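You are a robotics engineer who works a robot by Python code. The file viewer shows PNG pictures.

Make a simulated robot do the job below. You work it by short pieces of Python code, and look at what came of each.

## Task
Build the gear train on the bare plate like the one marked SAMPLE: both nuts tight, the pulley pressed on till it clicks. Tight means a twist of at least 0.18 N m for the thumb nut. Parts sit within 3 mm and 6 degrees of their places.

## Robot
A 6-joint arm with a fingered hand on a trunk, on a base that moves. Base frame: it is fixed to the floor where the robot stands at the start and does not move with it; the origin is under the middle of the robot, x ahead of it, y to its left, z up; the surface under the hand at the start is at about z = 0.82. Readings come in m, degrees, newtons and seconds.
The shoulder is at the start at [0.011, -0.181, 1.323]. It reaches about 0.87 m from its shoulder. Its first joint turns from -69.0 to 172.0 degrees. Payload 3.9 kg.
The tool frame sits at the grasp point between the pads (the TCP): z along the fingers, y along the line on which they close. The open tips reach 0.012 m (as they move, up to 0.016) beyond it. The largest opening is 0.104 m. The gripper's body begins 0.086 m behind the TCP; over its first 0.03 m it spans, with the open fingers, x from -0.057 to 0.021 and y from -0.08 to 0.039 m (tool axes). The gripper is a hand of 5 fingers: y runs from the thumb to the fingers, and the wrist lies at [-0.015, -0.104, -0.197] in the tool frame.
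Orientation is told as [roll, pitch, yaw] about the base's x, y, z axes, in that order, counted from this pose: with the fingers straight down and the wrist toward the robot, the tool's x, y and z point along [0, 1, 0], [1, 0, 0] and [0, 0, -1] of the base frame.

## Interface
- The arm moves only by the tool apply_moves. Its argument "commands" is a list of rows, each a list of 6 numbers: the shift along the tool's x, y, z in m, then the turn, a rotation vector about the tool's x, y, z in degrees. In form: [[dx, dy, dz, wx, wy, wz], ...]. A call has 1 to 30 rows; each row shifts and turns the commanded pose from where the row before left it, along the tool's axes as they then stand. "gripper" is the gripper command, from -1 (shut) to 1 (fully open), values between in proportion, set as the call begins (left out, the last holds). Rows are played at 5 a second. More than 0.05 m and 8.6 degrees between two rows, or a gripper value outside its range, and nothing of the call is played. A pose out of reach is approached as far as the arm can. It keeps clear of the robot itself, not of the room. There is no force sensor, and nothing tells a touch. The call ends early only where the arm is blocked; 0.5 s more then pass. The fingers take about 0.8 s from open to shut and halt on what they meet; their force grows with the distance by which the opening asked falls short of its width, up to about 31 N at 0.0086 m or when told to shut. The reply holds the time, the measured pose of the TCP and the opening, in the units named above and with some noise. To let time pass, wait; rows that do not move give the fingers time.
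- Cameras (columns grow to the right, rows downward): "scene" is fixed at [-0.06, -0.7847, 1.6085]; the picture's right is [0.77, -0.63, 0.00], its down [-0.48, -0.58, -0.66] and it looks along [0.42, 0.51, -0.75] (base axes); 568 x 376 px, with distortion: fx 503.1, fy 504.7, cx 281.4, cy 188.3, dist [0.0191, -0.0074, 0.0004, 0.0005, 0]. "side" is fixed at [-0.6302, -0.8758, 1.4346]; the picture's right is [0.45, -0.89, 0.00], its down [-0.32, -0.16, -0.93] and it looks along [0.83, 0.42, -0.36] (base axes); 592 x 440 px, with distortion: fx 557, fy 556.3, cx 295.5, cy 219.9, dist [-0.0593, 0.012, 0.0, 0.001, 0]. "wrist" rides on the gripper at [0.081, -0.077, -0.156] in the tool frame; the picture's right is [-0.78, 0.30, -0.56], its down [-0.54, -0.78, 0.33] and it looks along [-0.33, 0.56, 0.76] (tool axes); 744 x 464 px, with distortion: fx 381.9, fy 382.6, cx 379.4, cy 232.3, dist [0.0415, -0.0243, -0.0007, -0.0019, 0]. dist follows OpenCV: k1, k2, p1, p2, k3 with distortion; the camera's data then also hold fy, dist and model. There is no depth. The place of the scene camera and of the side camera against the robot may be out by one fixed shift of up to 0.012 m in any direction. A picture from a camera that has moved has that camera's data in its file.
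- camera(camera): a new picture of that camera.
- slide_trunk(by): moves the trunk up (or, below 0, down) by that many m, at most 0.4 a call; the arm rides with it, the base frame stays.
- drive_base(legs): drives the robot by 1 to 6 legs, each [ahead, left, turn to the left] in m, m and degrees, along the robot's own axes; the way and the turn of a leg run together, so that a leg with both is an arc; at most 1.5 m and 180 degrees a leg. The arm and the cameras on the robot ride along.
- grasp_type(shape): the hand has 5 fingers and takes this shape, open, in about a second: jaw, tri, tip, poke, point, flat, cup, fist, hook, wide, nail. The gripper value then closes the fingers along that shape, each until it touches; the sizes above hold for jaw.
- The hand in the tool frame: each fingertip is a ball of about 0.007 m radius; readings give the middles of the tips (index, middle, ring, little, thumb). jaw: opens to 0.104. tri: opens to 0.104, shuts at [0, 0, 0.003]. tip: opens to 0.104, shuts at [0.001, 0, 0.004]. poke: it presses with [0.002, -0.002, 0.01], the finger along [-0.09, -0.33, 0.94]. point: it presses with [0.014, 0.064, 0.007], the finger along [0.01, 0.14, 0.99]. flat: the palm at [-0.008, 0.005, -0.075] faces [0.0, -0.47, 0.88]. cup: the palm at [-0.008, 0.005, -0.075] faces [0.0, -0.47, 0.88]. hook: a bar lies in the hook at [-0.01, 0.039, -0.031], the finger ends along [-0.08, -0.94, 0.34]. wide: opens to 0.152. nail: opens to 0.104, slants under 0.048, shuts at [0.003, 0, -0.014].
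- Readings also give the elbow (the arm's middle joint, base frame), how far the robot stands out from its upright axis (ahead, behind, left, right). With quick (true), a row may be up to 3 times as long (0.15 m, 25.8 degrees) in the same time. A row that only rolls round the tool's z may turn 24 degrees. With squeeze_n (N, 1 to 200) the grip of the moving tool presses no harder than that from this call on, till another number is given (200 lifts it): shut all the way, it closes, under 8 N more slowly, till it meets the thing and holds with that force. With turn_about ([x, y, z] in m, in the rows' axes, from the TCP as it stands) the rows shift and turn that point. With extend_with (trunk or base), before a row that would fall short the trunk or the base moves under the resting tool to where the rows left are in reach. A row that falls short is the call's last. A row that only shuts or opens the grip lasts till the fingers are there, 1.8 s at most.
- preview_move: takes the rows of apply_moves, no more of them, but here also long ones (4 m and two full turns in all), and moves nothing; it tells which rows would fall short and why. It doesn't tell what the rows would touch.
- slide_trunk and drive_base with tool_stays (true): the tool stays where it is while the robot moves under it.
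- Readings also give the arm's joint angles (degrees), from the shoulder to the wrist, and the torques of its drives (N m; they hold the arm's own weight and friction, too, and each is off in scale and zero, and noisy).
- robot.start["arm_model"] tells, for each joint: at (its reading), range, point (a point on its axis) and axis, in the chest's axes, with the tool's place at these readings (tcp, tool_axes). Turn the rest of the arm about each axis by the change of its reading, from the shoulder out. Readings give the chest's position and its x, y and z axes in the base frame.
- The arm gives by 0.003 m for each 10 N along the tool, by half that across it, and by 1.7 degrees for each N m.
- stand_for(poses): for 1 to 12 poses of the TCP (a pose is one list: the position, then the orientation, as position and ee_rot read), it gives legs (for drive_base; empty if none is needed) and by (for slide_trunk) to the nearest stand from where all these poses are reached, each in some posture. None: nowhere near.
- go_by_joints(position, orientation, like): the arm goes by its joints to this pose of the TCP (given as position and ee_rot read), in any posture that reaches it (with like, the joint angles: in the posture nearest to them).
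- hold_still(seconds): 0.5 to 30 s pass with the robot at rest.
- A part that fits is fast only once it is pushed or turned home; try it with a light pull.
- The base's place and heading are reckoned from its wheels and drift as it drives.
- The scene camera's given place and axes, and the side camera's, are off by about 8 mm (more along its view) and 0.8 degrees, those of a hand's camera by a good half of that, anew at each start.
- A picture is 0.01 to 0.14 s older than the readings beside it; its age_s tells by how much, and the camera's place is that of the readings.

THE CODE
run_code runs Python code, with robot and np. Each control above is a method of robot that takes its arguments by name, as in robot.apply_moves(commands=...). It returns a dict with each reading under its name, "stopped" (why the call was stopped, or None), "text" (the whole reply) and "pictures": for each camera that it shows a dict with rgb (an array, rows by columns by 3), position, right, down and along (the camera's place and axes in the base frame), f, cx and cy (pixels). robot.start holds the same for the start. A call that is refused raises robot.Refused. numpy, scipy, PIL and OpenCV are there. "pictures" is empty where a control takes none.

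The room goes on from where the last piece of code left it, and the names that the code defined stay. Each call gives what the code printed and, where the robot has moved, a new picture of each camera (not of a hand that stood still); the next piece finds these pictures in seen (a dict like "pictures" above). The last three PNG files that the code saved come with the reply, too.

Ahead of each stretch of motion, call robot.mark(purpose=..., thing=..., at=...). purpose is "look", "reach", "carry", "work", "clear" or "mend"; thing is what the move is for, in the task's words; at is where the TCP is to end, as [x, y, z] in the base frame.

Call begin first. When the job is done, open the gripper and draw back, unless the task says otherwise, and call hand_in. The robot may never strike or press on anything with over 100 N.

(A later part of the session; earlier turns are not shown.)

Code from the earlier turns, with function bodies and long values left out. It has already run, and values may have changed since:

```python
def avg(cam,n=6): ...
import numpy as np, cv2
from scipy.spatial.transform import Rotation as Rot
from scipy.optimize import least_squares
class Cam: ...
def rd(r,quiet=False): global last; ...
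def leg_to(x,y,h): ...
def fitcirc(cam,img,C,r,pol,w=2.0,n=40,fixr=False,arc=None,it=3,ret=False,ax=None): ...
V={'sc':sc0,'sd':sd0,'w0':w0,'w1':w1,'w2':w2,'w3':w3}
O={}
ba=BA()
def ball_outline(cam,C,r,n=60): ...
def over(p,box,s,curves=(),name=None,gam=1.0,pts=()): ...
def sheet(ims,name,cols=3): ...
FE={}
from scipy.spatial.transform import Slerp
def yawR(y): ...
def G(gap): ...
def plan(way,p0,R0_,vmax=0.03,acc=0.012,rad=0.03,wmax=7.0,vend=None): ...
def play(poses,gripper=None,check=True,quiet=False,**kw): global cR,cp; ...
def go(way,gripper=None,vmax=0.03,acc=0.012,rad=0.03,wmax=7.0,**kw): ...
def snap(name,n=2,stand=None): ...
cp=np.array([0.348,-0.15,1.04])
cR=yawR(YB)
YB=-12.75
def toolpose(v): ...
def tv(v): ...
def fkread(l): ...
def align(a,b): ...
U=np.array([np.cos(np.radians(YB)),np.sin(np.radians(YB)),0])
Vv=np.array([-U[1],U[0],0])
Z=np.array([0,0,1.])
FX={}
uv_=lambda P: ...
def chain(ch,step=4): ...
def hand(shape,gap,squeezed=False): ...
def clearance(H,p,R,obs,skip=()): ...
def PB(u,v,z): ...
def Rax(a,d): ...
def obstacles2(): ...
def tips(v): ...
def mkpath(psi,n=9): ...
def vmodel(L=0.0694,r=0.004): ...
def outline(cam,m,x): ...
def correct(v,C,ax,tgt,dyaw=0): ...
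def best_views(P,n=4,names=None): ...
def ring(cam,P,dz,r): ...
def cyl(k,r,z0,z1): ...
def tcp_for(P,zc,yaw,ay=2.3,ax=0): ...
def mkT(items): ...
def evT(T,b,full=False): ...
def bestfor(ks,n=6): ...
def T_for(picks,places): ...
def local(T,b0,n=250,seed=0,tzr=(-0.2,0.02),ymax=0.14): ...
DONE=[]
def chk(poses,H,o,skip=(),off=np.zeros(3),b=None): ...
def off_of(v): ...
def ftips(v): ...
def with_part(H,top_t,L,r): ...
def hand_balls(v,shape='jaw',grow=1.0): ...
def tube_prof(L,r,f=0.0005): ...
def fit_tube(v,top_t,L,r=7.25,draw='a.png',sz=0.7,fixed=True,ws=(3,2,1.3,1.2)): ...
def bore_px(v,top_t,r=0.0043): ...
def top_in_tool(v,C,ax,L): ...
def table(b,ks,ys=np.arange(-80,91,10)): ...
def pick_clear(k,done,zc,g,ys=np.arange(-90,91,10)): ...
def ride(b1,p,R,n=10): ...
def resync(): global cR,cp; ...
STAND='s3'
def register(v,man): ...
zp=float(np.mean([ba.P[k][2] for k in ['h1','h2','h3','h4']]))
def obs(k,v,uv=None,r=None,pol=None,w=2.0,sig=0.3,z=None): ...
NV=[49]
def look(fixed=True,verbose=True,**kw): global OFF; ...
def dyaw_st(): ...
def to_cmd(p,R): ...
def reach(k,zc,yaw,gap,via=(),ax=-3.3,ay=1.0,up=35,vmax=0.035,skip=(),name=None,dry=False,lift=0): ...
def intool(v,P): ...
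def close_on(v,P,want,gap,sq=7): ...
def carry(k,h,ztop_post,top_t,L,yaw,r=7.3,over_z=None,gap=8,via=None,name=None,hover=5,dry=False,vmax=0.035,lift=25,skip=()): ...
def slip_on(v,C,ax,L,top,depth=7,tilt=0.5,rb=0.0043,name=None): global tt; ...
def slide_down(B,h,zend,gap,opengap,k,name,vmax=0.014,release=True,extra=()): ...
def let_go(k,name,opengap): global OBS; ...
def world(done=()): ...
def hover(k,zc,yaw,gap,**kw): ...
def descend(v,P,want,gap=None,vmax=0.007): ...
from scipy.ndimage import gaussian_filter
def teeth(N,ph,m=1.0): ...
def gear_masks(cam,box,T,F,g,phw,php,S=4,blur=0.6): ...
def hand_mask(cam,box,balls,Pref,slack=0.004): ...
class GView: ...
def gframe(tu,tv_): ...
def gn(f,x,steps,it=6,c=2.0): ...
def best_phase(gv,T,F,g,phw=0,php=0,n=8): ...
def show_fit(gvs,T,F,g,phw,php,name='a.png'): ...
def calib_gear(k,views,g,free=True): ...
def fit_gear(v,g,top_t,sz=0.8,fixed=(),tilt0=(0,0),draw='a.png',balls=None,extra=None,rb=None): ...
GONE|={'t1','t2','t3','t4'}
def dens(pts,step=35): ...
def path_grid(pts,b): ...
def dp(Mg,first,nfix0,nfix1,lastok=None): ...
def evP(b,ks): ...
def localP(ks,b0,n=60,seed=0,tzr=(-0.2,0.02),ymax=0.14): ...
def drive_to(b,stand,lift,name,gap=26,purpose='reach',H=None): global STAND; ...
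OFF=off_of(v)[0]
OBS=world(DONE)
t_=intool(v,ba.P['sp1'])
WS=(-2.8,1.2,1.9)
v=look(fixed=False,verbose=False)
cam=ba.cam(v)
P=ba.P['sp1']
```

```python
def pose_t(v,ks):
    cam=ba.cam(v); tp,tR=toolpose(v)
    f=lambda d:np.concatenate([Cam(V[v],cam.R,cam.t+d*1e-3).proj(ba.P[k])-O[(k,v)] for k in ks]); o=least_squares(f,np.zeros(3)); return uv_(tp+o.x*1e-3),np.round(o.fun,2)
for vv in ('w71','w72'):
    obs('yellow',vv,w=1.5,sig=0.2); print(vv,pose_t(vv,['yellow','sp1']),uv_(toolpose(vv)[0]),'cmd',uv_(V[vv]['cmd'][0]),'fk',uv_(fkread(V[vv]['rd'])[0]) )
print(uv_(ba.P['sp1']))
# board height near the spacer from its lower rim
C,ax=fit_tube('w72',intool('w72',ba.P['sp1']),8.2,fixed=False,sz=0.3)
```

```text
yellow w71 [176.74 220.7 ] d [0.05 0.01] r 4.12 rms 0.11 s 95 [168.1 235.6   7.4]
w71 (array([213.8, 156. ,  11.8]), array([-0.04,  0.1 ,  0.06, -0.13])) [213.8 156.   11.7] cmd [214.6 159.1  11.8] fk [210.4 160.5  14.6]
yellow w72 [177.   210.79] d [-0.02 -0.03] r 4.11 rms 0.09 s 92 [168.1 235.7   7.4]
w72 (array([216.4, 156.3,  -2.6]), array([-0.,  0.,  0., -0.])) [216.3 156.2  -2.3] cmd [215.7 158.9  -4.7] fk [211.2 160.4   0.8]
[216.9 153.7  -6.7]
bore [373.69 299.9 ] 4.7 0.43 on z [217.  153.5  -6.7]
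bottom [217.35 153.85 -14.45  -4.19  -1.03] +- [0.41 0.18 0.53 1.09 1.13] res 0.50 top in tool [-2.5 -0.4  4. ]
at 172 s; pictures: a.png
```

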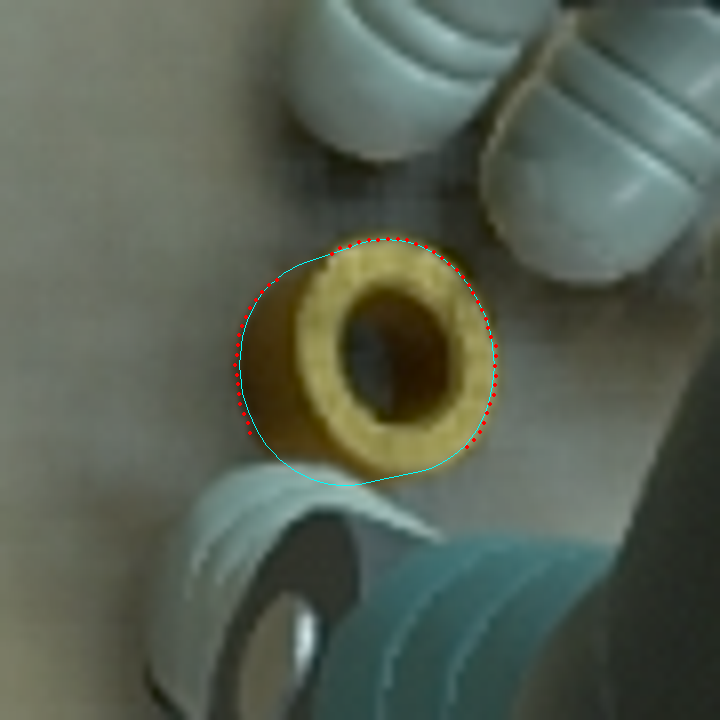

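```python
piv=np.array([0,-0.014,0.012]); Rn=cR@Rax(np.array([1.,0,0]),4.0); pn=cp+cR@piv-Rn@piv-0.0008*cR[:,1]
r=play([(pn,Rn)]*3,gripper=G(0.004),squeeze_n=7); print(last['fingertips']); GONE.add('sp1')
v=look(fixed=False,verbose=False); print(intool(v,ba.P['sp1']),bore_px(v,intool(v,ba.P['sp1']))); va=v
robot.mark(purpose='carry',thing='shortest spacer',at=[float(x) for x in ba.P['t2']+0.012*Z])
go([(cp+0.008*Z,cR)],vmax=0.003,acc=0.003); print(last['fingertips'])
v=look(verbose=False); print(bore_px(v,[-2.8,1,3]))
sheet([over(V[a],(330,250,420,340),8,[],gam=0.6) for a in (va,v)],'a.png',2)
```

```text
t 173.2 p [0.6214, -0.2021, 0.8508] e [0.2, 3.5, 7.3] err mm [1.5 0.5 4.2] gap 0.0102 q [50.7, 15.8, 0.0, 26.0, 4.7, -44.4, 9.6] tq [13.57, 2.28, -0.03, 4.46, -0.53, -0.32, -0.1]
[[0.0061, 0.0115, 0.0045], [-0.011, 0.0123, 0.0038], [-0.0264, 0.0082, -0.0005], [-0.043, 0.0101, -0.0112], [-0.0005, -0.0117, 0.0016]]
w73 tool [ 0.6216 -0.205   0.8516] [0.0821 3.5322 7.161 ] read [0.6214, -0.2021, 0.8508] [0.2, 3.5, 7.3]
off [ 1.7 -2.4  5. ] features 1
[-2.7 -1.7  6.2] [372.9115 304.2998]
t 174.3 p [0.6189, -0.2029, 0.8551] e [-0.1, 4.0, 7.3] err mm [-1.  -0.3  0.5] gap 0.0055 q [48.7, 16.0, 0.0, 30.6, 5.0, -47.6, 9.9] tq [16.21, 4.48, 0.18, 6.85, -0.78, 0.35, -0.06]
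[[0.0057, 0.0076, 0.003], [-0.0115, 0.0089, 0.0043], [-0.0271, 0.0048, -0.0004], [-0.0416, 0.0073, -0.0125], [0.0001, -0.0068, 0.002]]
w74 tool [ 0.6192 -0.2059  0.854 ] [0.0172 3.973  7.1213] read [0.6189, -0.2029, 0.8551] [-0.1, 4.0, 7.3]
off [-0.7 -3.2 -0.6] features 1
[377.5964 295.1198]
at 174 s; pictures: scene, wrist, side, a.png
```

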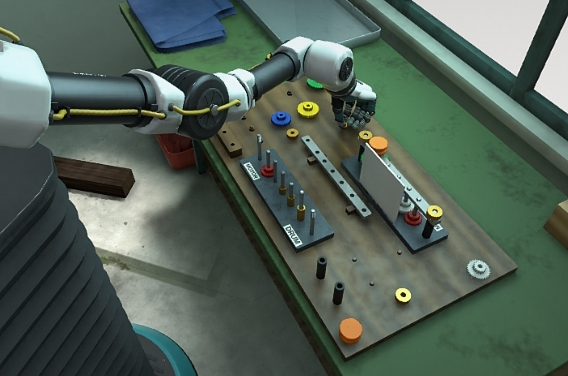

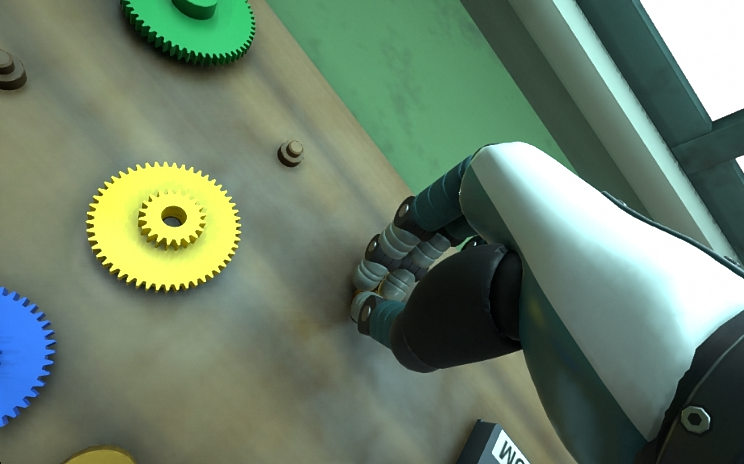

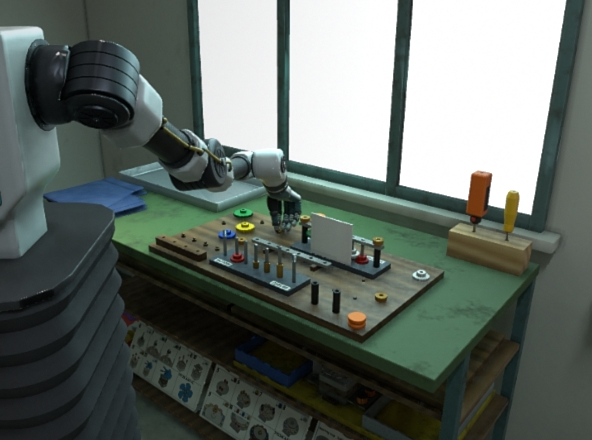

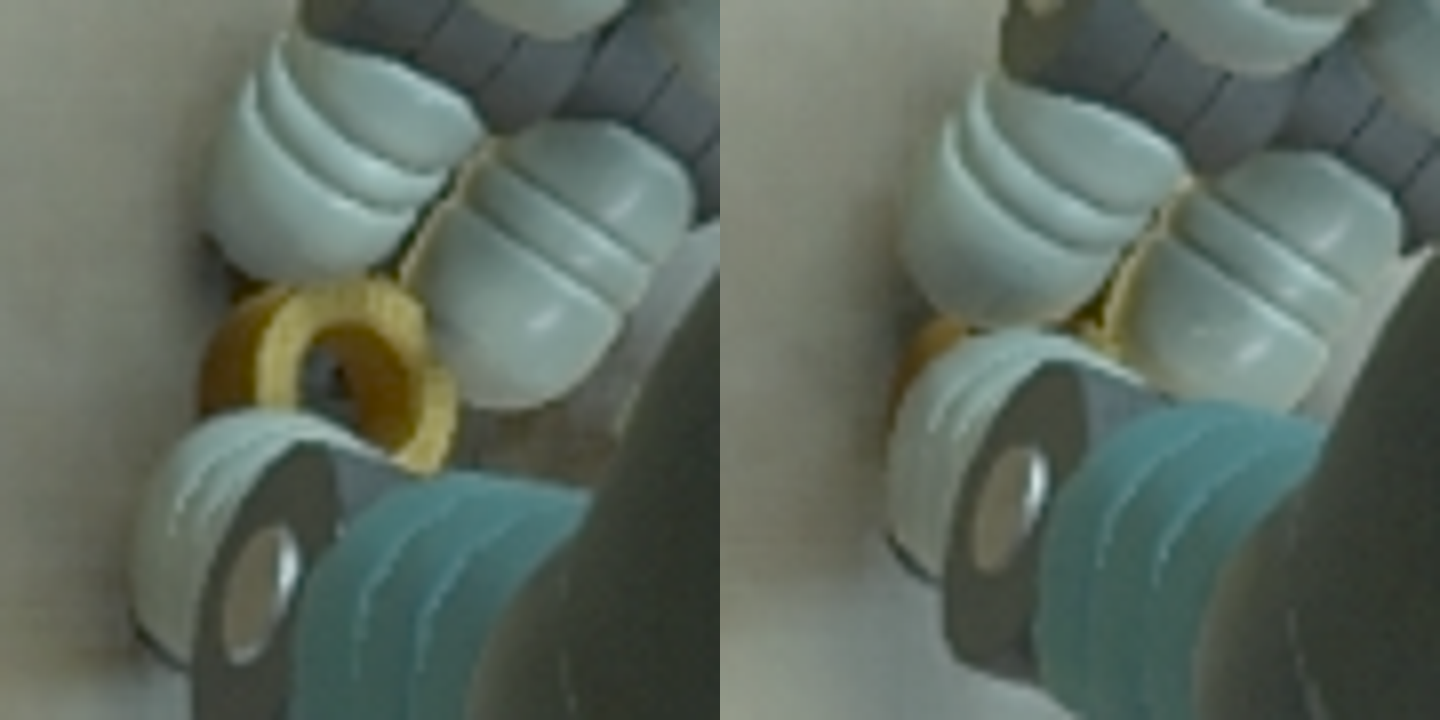

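```python
robot.mark(purpose='mend',thing='shortest spacer',at=[float(x) for x in cp+0.006*Z])
Rn=to_cmd(PB(0,0,0),yawR(YB+20))[1]
go([(cp+0.006*Z,Rn)],gripper=G(0.03),vmax=0.004,acc=0.004)
r=rd(robot.grasp_type(shape='nail'),True); print(last['fingertips'],last['finger_gap'])
play([(cp,cR)]*2,gripper=G(0.025)); print(last['fingertips'])
v=look(verbose=False)
over(V[v],(300,200,500,400),5,[(ball_outline(ba.cam(v),b,0.007),'yellow') for b in ftips(v)],'a.png',gam=0.6)
```

```text
t 175.2 p [0.6198, -0.2038, 0.8594] e [-0.1, 0.1, 7.3] err mm [-0.1 -1.2 -1.2] gap 0.0275 q [42.8, 16.3, 0.0, 40.6, 4.4, -48.0, 12.1] tq [16.85, 4.67, 0.01, 7.22, -0.9, 0.79, -0.08]
[[-0.0006, 0.0577, 0.0025], [-0.0086, -0.002, -0.0435], [-0.025, -0.0075, -0.0509], [-0.0358, -0.0088, -0.0562], [0.0002, -0.0577, 0.0016]] 0.0932
t 178.3 p [0.6195, -0.2043, 0.8589] e [-0.1, 0.1, 7.3] err mm [-0.4 -1.7 -1.7] gap 0.0255 q [42.7, 16.3, 0.0, 41.0, 4.4, -48.3, 12.1] tq [16.39, 4.73, 0.31, 7.62, -0.96, 0.66, -0.05]
[[0.0016, 0.0205, -0.0137], [-0.0091, -0.0033, -0.0471], [-0.0245, -0.0069, -0.054], [-0.036, -0.0077, -0.0624], [0.0023, -0.0202, -0.0153]]
w75 tool [ 0.6191 -0.2065  0.8611] [-0.064   0.1215  7.1532] read [0.6195, -0.2043, 0.8589] [-0.1, 0.1, 7.3]
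off [-0.7 -3.9  0.5] features 1
at 178 s; pictures: scene, wrist, side, a.png
```

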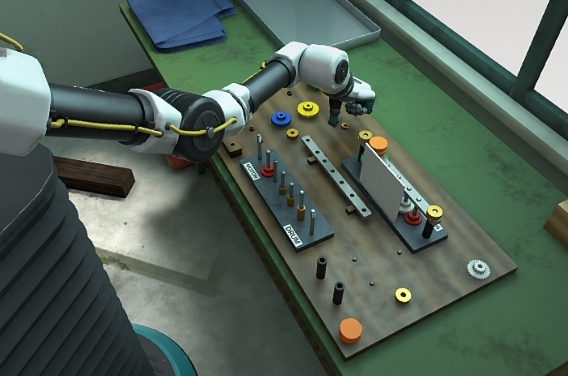

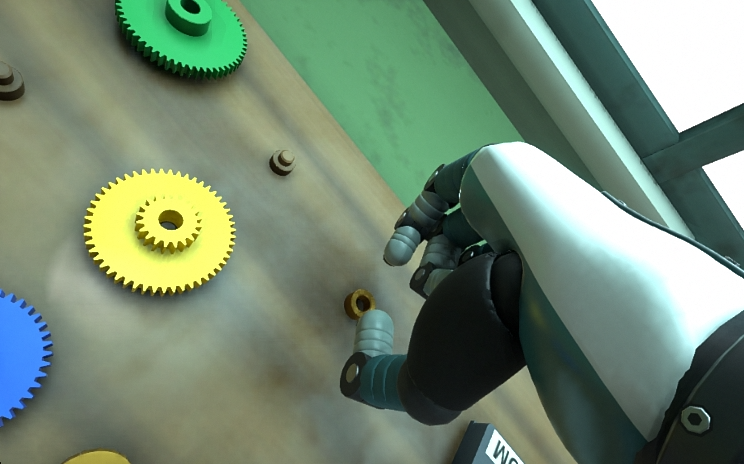

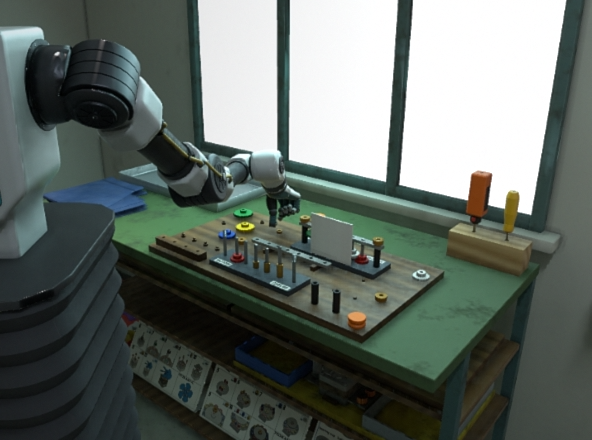

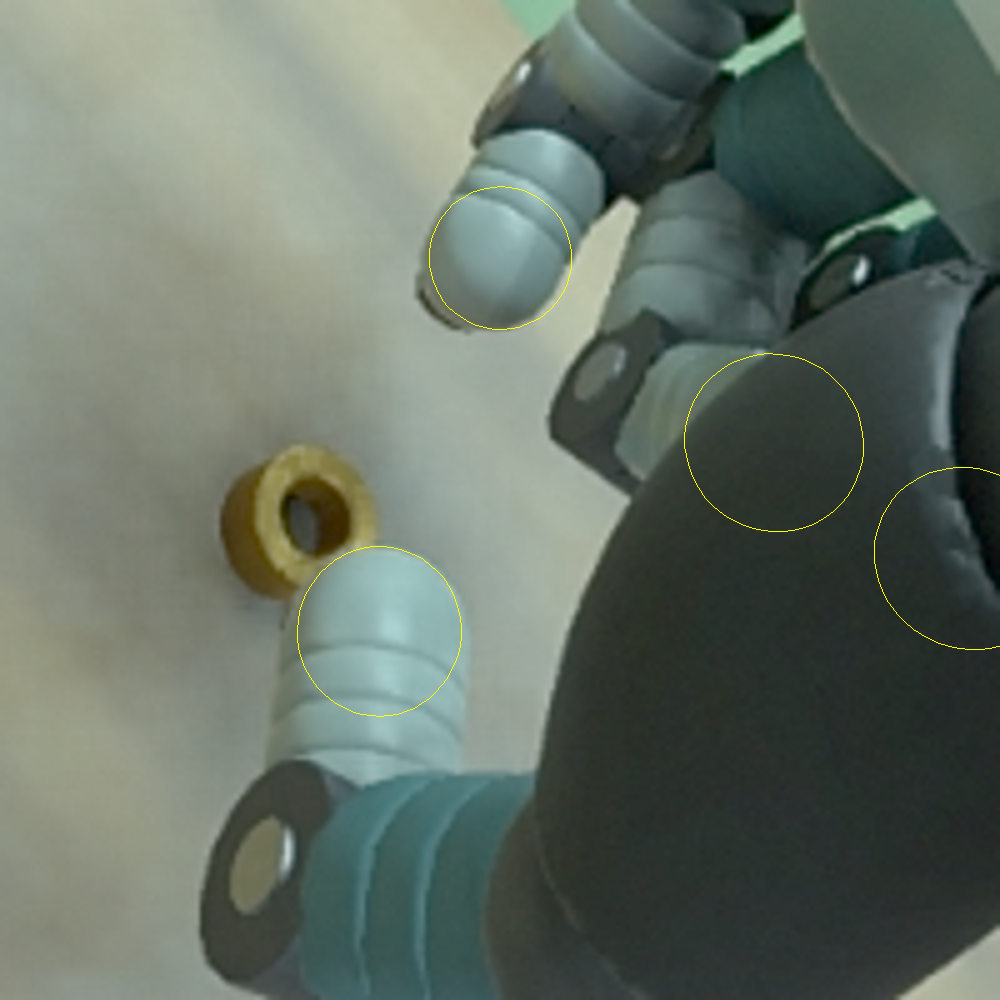

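```python
for key in [k for k in O if k[0]=='sp1' and k[1] in ('w73','w74','w75')]: del O[key]
def relocate(k,v,z,r=0.0046,uv=None):
    cam=ba.cam(v); C0=ba.P[k] if uv is None else cam.onz(np.array(uv,float),zp+z*1e-3); o=fitcirc(cam,V[v],np.r_[C0[:2],zp+z*1e-3],r,1,w=2.5,n=32); print(np.round(o[0],1),round(o[1]*1e3,2),round(o[2],2),uv_(o[4])); return o[4]
obs('pg5',v,(287,157),r=0.003,pol=-1); 
Ps=relocate('sp1',v,-6.7,uv=(362,302)); print(intool(v,Ps),uv_(toolpose(v)[0]),uv_(cp))
WN=(2.2,0,-14.8)
robot.mark(purpose='reach',thing='shortest spacer',at=[float(x) for x in cp-0.03*Z])
descend(v,Ps,WN,vmax=0.007); print(last['fingertips'])
v=look(verbose=False); Ps=relocate('sp1',v,-6.7,uv=ba.cam(v).proj(Ps)); print(intool(v,Ps))
over(V[v],(320,210,470,360),6,[(ball_outline(ba.cam(v),b,0.007),'yellow') for b in ftips(v)],'a.png',gam=0.6)
```

```text
pg5 w75 [287.53 155.32] d [ 0.53 -1.68] r 2.91 rms 0.11 s 25 [240.8 236.9  -6.5]
[362.5 302.9] 4.31 0.24 [217.3 152.4  -6.7]
[-2.8  0.5 15.5] [215.8 154.9   8.8] [215.7 158.9   8.3]
t 179.9 p [0.6206, -0.2082, 0.8309] e [-0.1, -0.2, 7.2] err mm [-0.4 -0.7  0.6] gap 0.0256 q [46.8, 15.8, 0.0, 27.8, 4.3, -39.1, 10.7] tq [15.38, 4.44, 0.01, 6.26, -0.59, 0.32, -0.09]
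[[0.0016, 0.0205, -0.0137], [-0.0095, -0.0041, -0.0466], [-0.0245, -0.0069, -0.054], [-0.036, -0.0077, -0.0624], [0.0024, -0.0198, -0.0156]]
w76 tool [ 0.6215 -0.2102  0.8311] [-0.0885 -0.0017  7.2671] read [0.6206, -0.2082, 0.8309] [-0.1, -0.2, 7.2]
off [ 0.5 -2.7  0.8] features 1
[388.3 289. ] 4.26 0.32 [217.2 152.8  -6.7]
[  1.5  -1.3 -14.5]
at 180 s; pictures: scene, wrist, side, a.png
```

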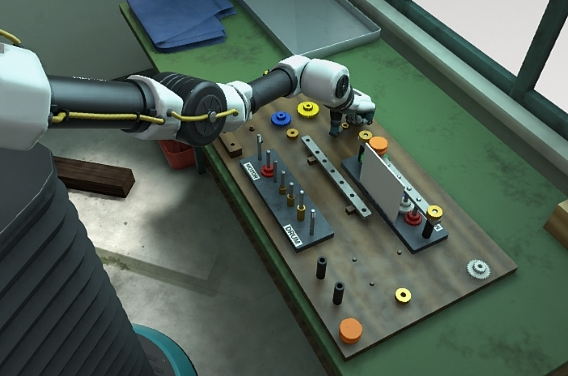

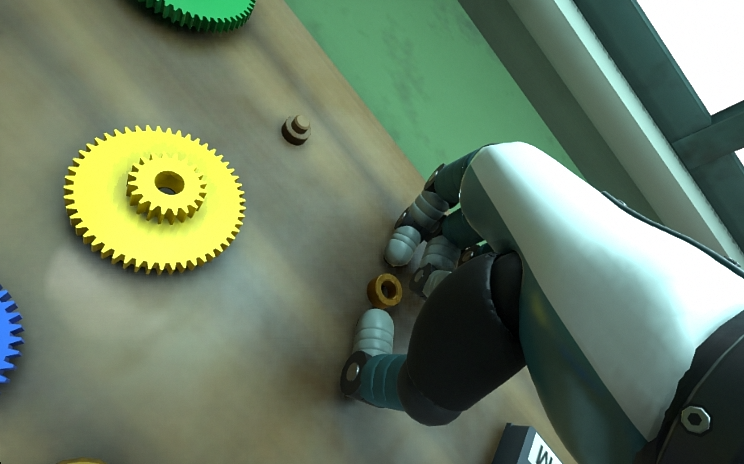

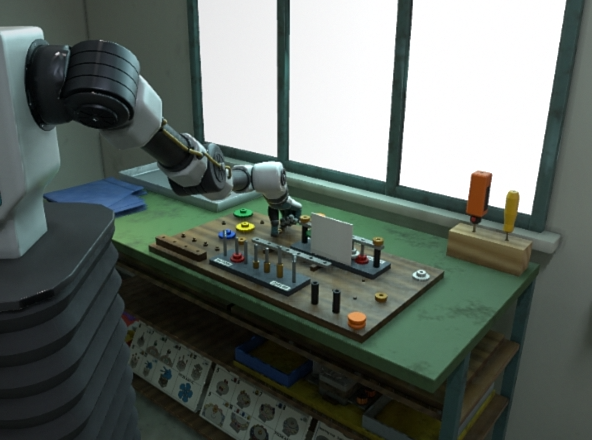

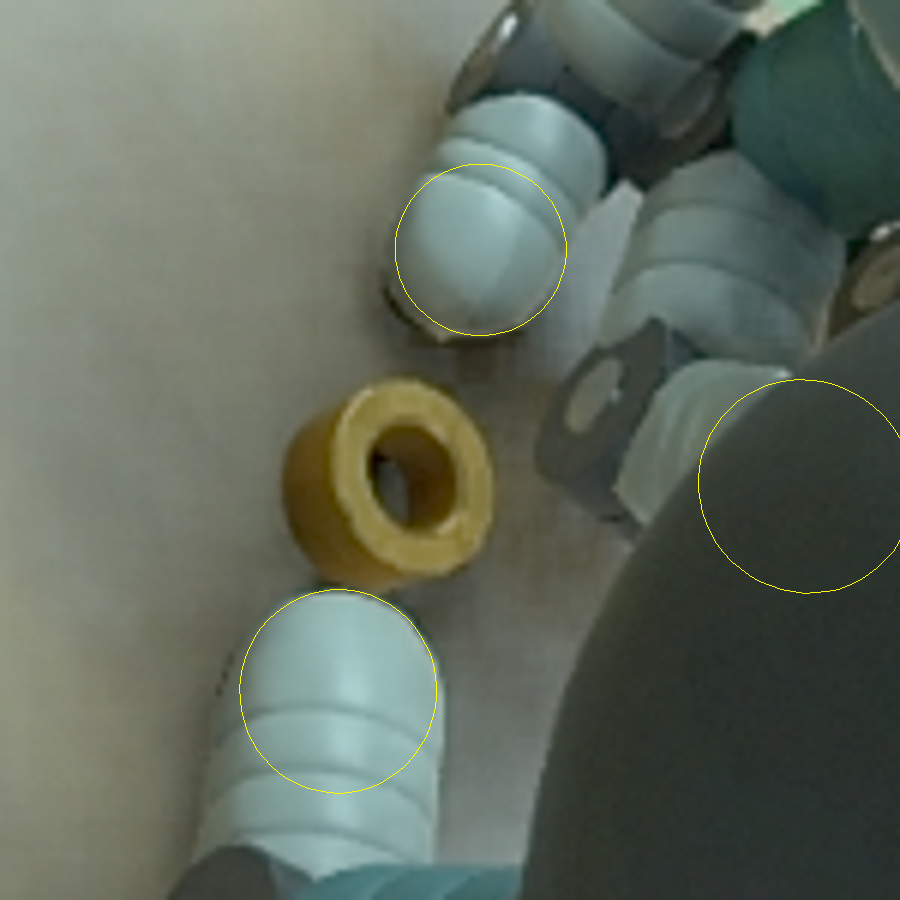

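```python
pn=cp+cR@np.array([-0.0007,-0.001,0.0012])
play([(pn,cR)])
play([(pn,cR)],gripper=-1,squeeze_n=5); print(last['fingertips'])
va=look(verbose=False,fixed=False)
robot.mark(purpose='carry',thing='shortest spacer',at=[float(x) for x in ba.P['t2']+0.0*Z])
go([(cp+0.012*Z,cR)],vmax=0.006,acc=0.004); print(last['fingertips'])
v=look(verbose=False)
sheet([over(V[a],(340,240,440,340),7,[],gam=0.6) for a in (va,v)],'a.png',2)
```

```text
t 180.4 p [0.6201, -0.2087, 0.8306] e [0.0, -0.2, 7.2] err mm [ 0.  -0.4  1.5] gap 0.0251 q [46.5, 15.9, 0.0, 28.2, 4.4, -39.1, 10.7] tq [13.76, 5.06, 0.62, 5.7, -0.66, -0.05, -0.13]
t 181.1 p [0.6215, -0.2091, 0.8307] e [0.0, -0.2, 7.2] err mm [ 1.4 -0.8  1.6] gap 0.0162 q [46.6, 15.9, 0.0, 28.2, 4.4, -39.1, 10.7] tq [13.95, 4.0, 0.73, 5.4, -0.63, 0.14, -0.06]
[[0.0031, 0.0135, -0.014], [-0.0095, -0.0041, -0.0466], [-0.0245, -0.0069, -0.054], [-0.036, -0.0077, -0.0624], [0.0018, -0.0143, -0.0148]]
w77 tool [ 0.6206 -0.2118  0.8308] [-0.0425 -0.0508  7.1721] read [0.6215, -0.2091, 0.8307] [0.0, -0.2, 7.2]
off [ 0.5 -3.5  1.7] features 1
t 182.4 p [0.6199, -0.2101, 0.8408] e [-0.1, 0.1, 7.3] err mm [-0.2 -1.8 -0.3] gap 0.0103 q [44.3, 16.2, 0.0, 34.2, 4.7, -43.2, 11.2] tq [16.35, 4.74, 0.31, 7.19, -0.81, 0.63, -0.04]
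[[0.004, 0.0127, -0.0142], [-0.0081, -0.0038, -0.0557], [-0.0251, -0.0065, -0.0628], [-0.0362, -0.0075, -0.0683], [0.0029, -0.0142, -0.0168]]
w78 tool [ 0.6197 -0.2117  0.8396] [0.0427 0.1218 7.2052] read [0.6199, -0.2101, 0.8408] [-0.1, 0.1, 7.3]
off [-0.3 -3.4 -1.4] features 1
at 182 s; pictures: scene, wrist, side, a.png
```

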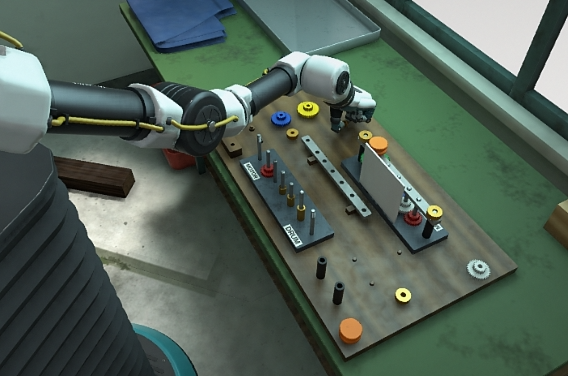

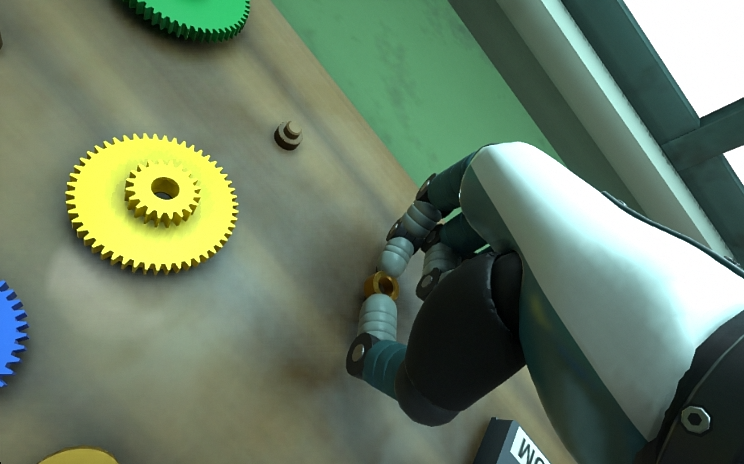

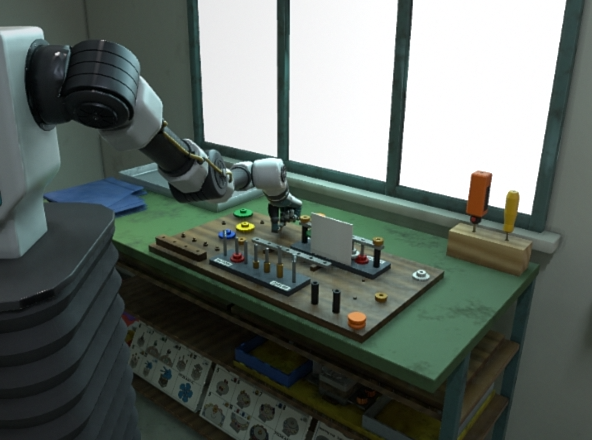

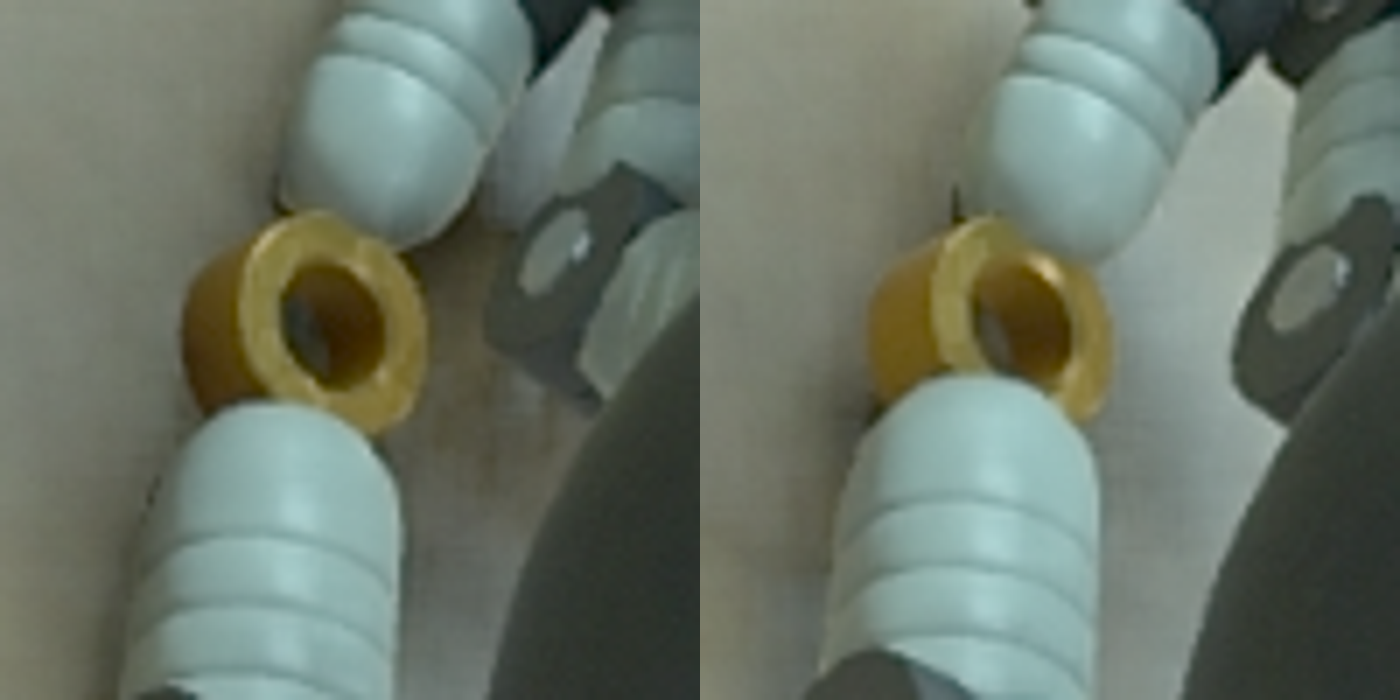

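```python
def nail_H(f,grow=0):
    f=np.array(f)*1e3; H=hand('tip',4,True); i,t=f[0],f[4]
    H['index']=chain([tuple(i)+(6.5+grow,),(i[0]+1,i[1]+13,i[2]-9,7+grow),(i[0]+3,i[1]+27,i[2]-27,8),(10,25,-75,9)],3)
    H['thumb']=chain([tuple(t)+(7.3+grow,),(t[0],t[1]-20,t[2]-6,8.5+grow),(3,t[1]-24,-48,12),(4,-33,-92,14)],3); return H
def H_balls(v,H):
    tp,tR=toolpose(v); return [(tp+tR@a[:3]*1e-3,a[3]*1e-3) for k in ('index','thumb') for a in H[k]]
_gm0=gear_masks
def gear_masks(cam,box,T,F,g,phw,php,S=4,blur=0.6):
    if 'tube' not in g: return _gm0(cam,box,T,F,g,phw,php,S,blur)
    w,h=box[2]-box[0],box[3]-box[1]; im=np.zeros((h*S,w*S),np.uint8)
    px=lambda r,z:np.round(((cam.proj(T+np.c_[teeth(-r,0),np.full(48,z)]*1e-3@F.T)-box[:2]+0.5)*S-0.5)*16).astype(np.int32)
    r,L=g['tube'],g['H']; cv2.fillConvexPoly(im,cv2.convexHull(np.r_[px(r,-0.4),px(r,-L+0.4),px(r-0.4,-L)]),1,8,4); cv2.fillConvexPoly(im,px(r-0.1,-0.2),2,8,4); cv2.fillConvexPoly(im,px(g['rb'],-0.3),4,8,4)
    m=np.zeros_like(im); cv2.fillConvexPoly(m,px(g['rb'],-L+0.3),1,8,4); im[(m>0)&(im==4)]=3
    return np.stack([gaussian_filter((im==c).reshape(h,S,w,S).mean((1,3)).astype(np.float32),blur) for c in range(1,6)],-1)
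def fit_ring(v,g,top_t,balls,sz=0.5,tilt0=(0,0),draw='a.png'):
    cam=ba.cam(v); tp,tR=toolpose(v); top=tp+tR@np.array(top_t)*1e-3; gv=GView(cam,V[v],top,dict(Nw=2*g['tube']-2,H=g['H'],hp=0),balls); TT_=lambda x:PB(*x[:3])
    mk_=lambda bl:(lambda x:np.r_[gv.res(TT_(x),gframe(x[3],x[4]),g,0,0,blur=bl),np.repeat(((tR.T@(TT_(x)-tp))[2]*1e3-top_t[2])/sz,40)])
    x=np.r_[uv_(top),tilt0]
    for bl in (1.8,0.6): x,c,sd=gn(mk_(bl),x,[.15,.15,.2,1.2,1.2],it=10)
    T=TT_(x); F=gframe(x[3],x[4]); C=T-F[:,2]*g['H']*1e-3
    print('top',np.round(x[:3],2),'tilt',np.round(x[3:5],1),'cost %.3f'%c,'sd',np.round(sd,2),'bottom',uv_(C),'top in tool',np.round(tR.T@(T-tp)*1e3,1),'axis in tool',np.round(tR.T@F[:,2],3))
    if draw: show_fit([gv],T,F,g,0,0,draw)
    return C,F[:,2]
gS=dict(tube=7.25,H=8.0,rb=4.3)
fit_ring('w76',gS,[1.5,-1.3,-14.5],H_balls('w76',nail_H(V['w76']['rd']['fingertips'])),draw='b.png')
C,ax=fit_ring(v,gS,[3,-0.7,-14.5],H_balls(v,nail_H(last['fingertips'])))
```

```text
top [217.1  152.92  -6.04] tilt [-1.5  1.6] cost 0.105 sd [0.11 0.05 0.15 0.42 0.52] bottom [217.3 152.7 -14.1] top in tool [  1.7  -1.4 -15.1] axis in tool [ 0.033 -0.016 -0.999]
top [215.93 152.96   2.11] tilt [6.3 4.5] cost 0.227 sd [0.13 0.06 0.18 0.66 0.81] bottom [215.  152.3  -5.8] top in tool [  3.4  -0.6 -14.7] axis in tool [ 0.036  0.128 -0.991]
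at 182 s; pictures: b.png, a.png
```

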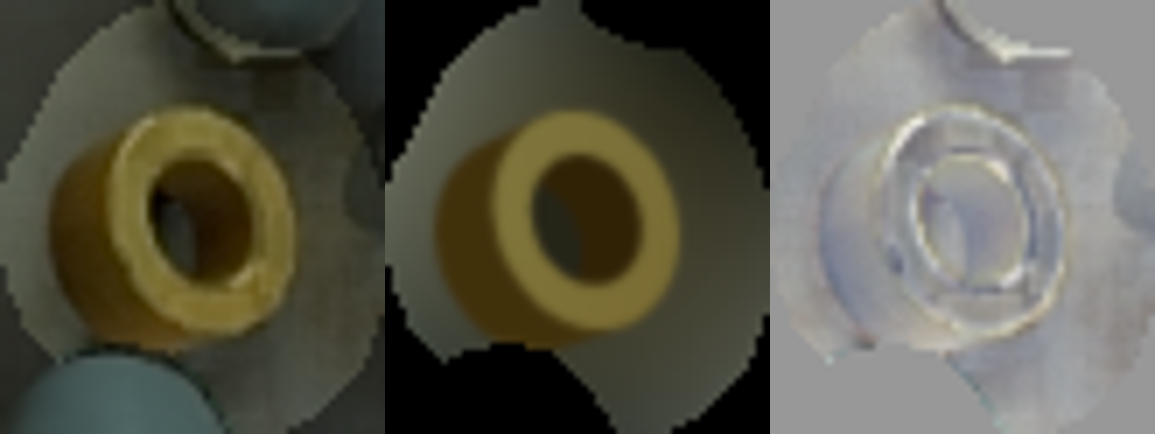

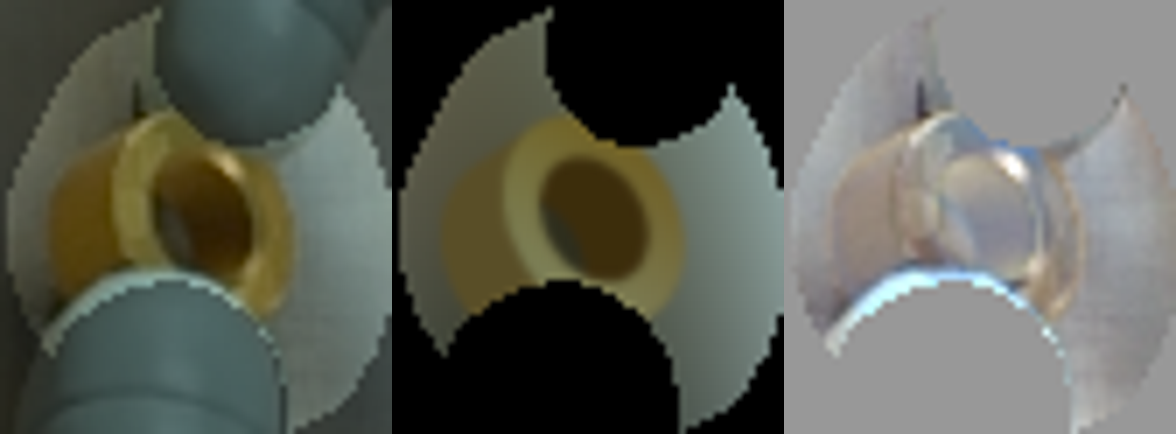

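```python
tp,tR=toolpose(v); ax_t=tR.T@ax; top_t=np.array([3.4,-0.6,-14.7]); bot_t=top_t-8*ax_t
Rw_=yawR(YB+35); Rw_=align(Rw_@ax_t,Z)@Rw_; t=uv_(ba.P['t2'])
OFF=np.array([-0.0003,-0.003,0.0])
pt,Rp=to_cmd(PB(t[0],t[1],65)-Rw_@bot_t*1e-3,Rw_); sl=Slerp([0,1],Rot.from_matrix([cR,Rp]))
way=[(cp+0.02*Z,cR),(to_cmd(PB(170,140,62),Rp)[0],sl(0.25).as_matrix()),(pt+0.012*Z+0.012*U+0.004*Vv,Rp),(pt,Rp)]
poses=plan(way,cp,cR,vmax=0.03,acc=0.006,rad=0.03); Hn=nail_H(last['fingertips']); Hn['part']=np.array([tuple(top_t-4*ax_t)+(7.5,)])
c,m=chk(poses,Hn,OBS,skip=('sp1','board',('part','h2')),off=OFF)
for hb in (55,45,35,25,15,5): print(hb,[(round(c_[0],1),)+c_[1:] for c_ in clearance(Hn,pt+OFF-(65-hb)*1e-3*Z,Rp,OBS,skip=(('part','h2'),))[:3]])
if c>4 and m>8:
    robot.mark(purpose='carry',thing='shortest spacer',at=[float(x) for x in pt]); play(poses); print(last['fingertips'])
    v=look(); C,ax=fit_ring(v,gS,top_t,H_balls(v,nail_H(last['fingertips'],0.6)))
    cam=ba.cam(v); over(V[v],(270,215,450,375),6,[(outline(cam,vmodel(0.0597),list(uv_(ba.P[k]))+[0,0]),'red') for k in ('h1','h2','h3')],'b.png',gam=0.6)
```

```text
rows 14 clear (9.3, 'thumb', 'h2') at 13 ik min 26 at 13
55 [(3.1, 'thumb', 'h2'), (3.6, 'index', 'h2'), (13.8, 'thumb', 'h3')]
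45 [(2.6, 'thumb', 'h2'), (2.7, 'index', 'h2'), (9.5, 'middle', 'h2')]
35 [(2.6, 'thumb', 'h2'), (2.7, 'index', 'h2'), (3.7, 'middle', 'h2')]
25 [(2.6, 'thumb', 'h2'), (2.7, 'index', 'h2'), (2.9, 'middle', 'h2')]
15 [(0.8, 'ring', 'h3'), (2.6, 'thumb', 'h2'), (2.7, 'index', 'h2')]
5 [(-1.3, 'ring', 'h3'), (1.5, 'part', 'plate'), (2.6, 'thumb', 'h2')]
t 186.4 p [0.3917, -0.244, 0.9105] e [2.0, -7.2, 22.2] err mm [-1.  -0.1 -0.1] gap 0.0104 q [-14.2, 35.2, 0.0, 118.4, 17.7, -57.8, 26.6] tq [5.07, 8.11, 0.24, 6.24, -1.15, 0.65, -0.04]
[[0.0037, 0.0116, -0.0137], [-0.008, -0.0029, -0.0575], [-0.0247, -0.0044, -0.0632], [-0.0363, -0.0062, -0.0688], [0.003, -0.0138, -0.0147]]
w79 dpose [-0.11 -0.33 -0.93] [-0.009 -0.08  -0.02 ] b0:0.08 b6:0.15 studM:0.05 blue:0.24 yellow:0.02 green:0.05 nutA:0.04 r2:0.23 r3:0.11 r4:0.11
w79 tool [ 0.3924 -0.2456  0.9113] [ 2.0558 -7.2067 21.9682] read [0.3917, -0.244, 0.9105] [2.0, -7.2, 22.2]
off [-0.2 -1.8  0.7] features 10
top [-0.92 67.32 74.59] tilt [-3.7 -5.9] cost 0.302 sd [0.11 0.03 0.12 0.26 0.38] bottom [-0.4 68.1 66.6] top in tool [  3.5  -1.2 -15.6] axis in tool [-0.011  0.014 -1.   ]
at 186 s; pictures: scene, wrist, side, a.png, b.png
```

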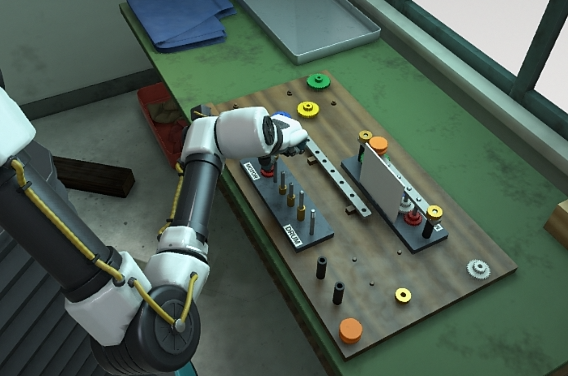

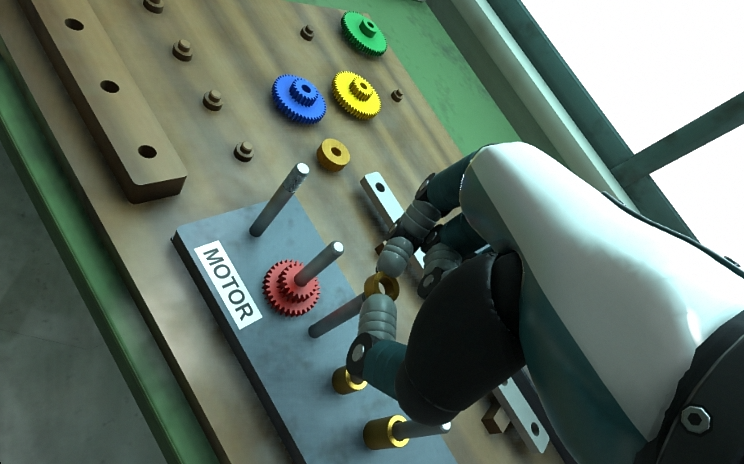

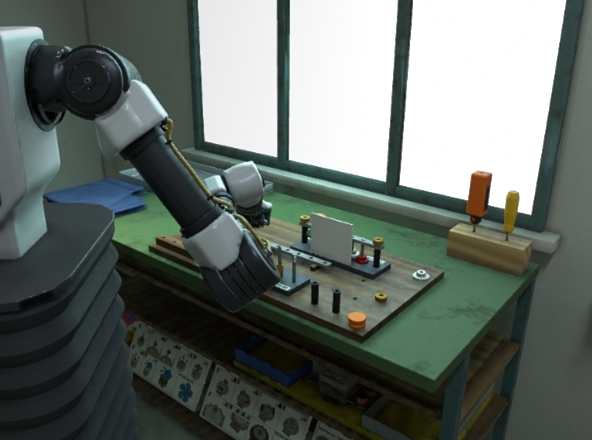

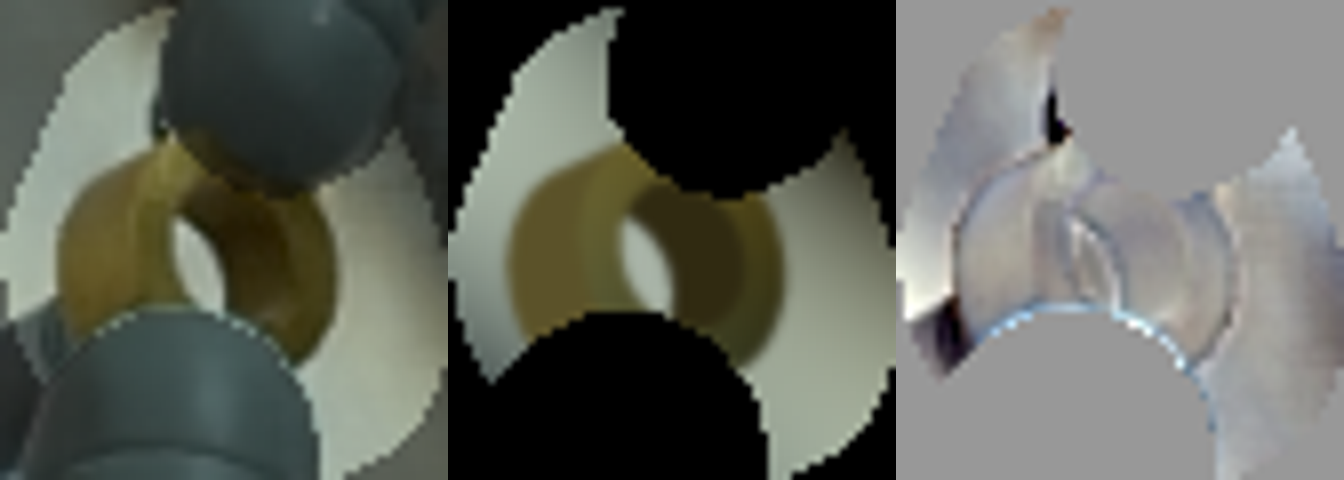

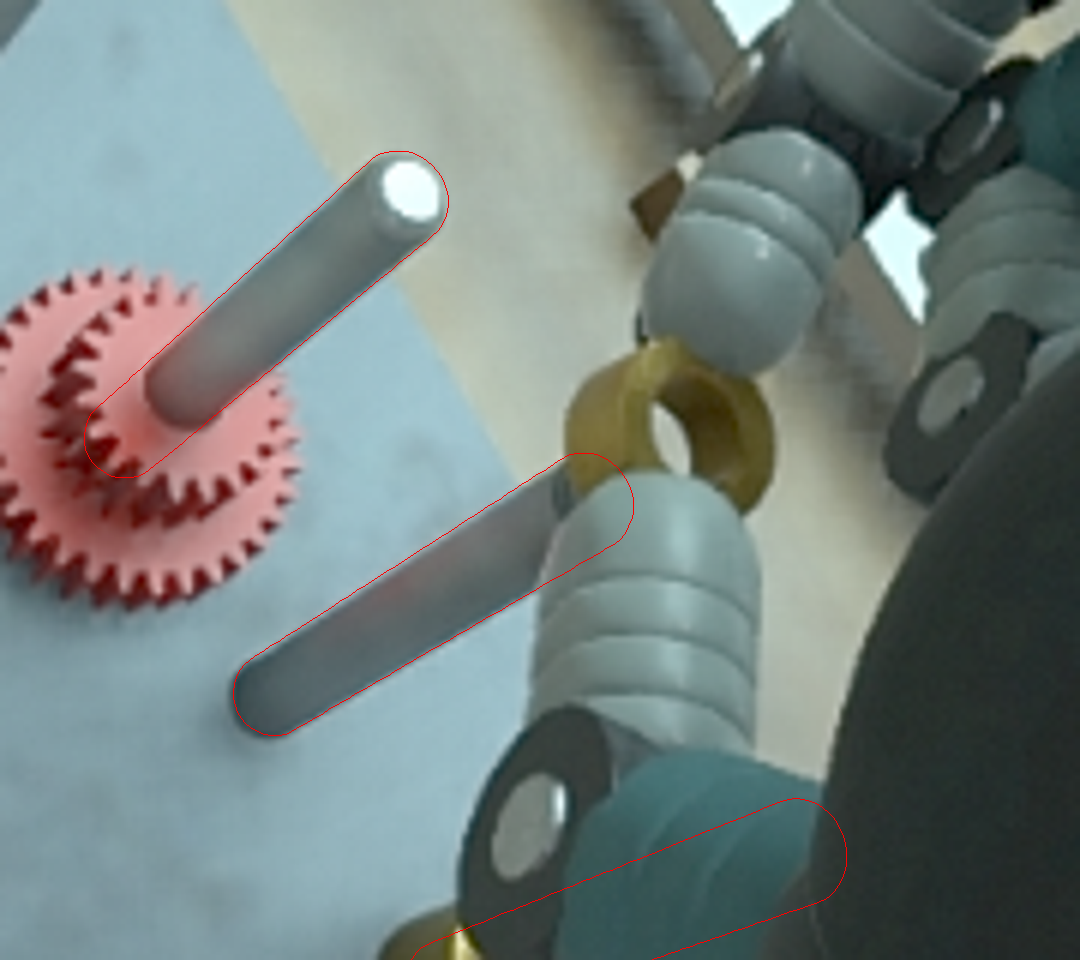

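```python
print(last['elbow'],uv_(np.array(last['elbow'])))
t=uv_(ba.P['t2']); pa,Ra=correct(v,C,Z+(ax-Z)*0.9,PB(t[0],t[1],62.3))
go([(pa,Ra)],vmax=0.003,acc=0.003,wmax=2.5); print(last['fingertips'])
v=look(); C,ax=fit_ring(v,gS,[3.5,-1.2,-15.2],H_balls(v,nail_H(last['fingertips'],0.6)))
```

```text
[0.0109, -0.4681, 1.0545] [-319.7 -234.5  202.2]
t 187.5 p [0.3911, -0.2453, 0.9056] e [-0.3, -1.5, 22.2] err mm [-0.8  0.4 -0.6] gap 0.0104 q [-9.5, 31.9, 0.0, 117.1, 18.2, -67.5, 21.7] tq [5.93, 7.5, 0.84, 6.84, -1.04, 0.56, -0.03]
[[0.0037, 0.0116, -0.0137], [-0.008, -0.0029, -0.0575], [-0.0247, -0.0044, -0.0632], [-0.0363, -0.0062, -0.0688], [0.003, -0.0138, -0.0147]]
w80 dpose [ 0.81  0.35 -0.79] [ 0.004 -0.056 -0.009] b0:0.06 b6:0.08 studM:0.02 blue:0.24 yellow:0.03 nutA:0.03 r3:0.07 r4:0.07
w80 tool [ 0.3912 -0.2469  0.9055] [-0.3055 -1.4787 22.0675] read [0.3911, -0.2453, 0.9056] [-0.3, -1.5, 22.2]
off [-0.7 -1.2 -0.8] features 8
top [-1.04 67.43 69.13] tilt [0.9 0.5] cost 0.308 sd [0.1  0.04 0.12 0.28 0.4 ] bottom [-1.2 67.4 61.1] top in tool [  3.7  -1.2 -16. ] axis in tool [-0.006  0.044 -0.999]
at 188 s; pictures: scene, wrist, side, a.png
```

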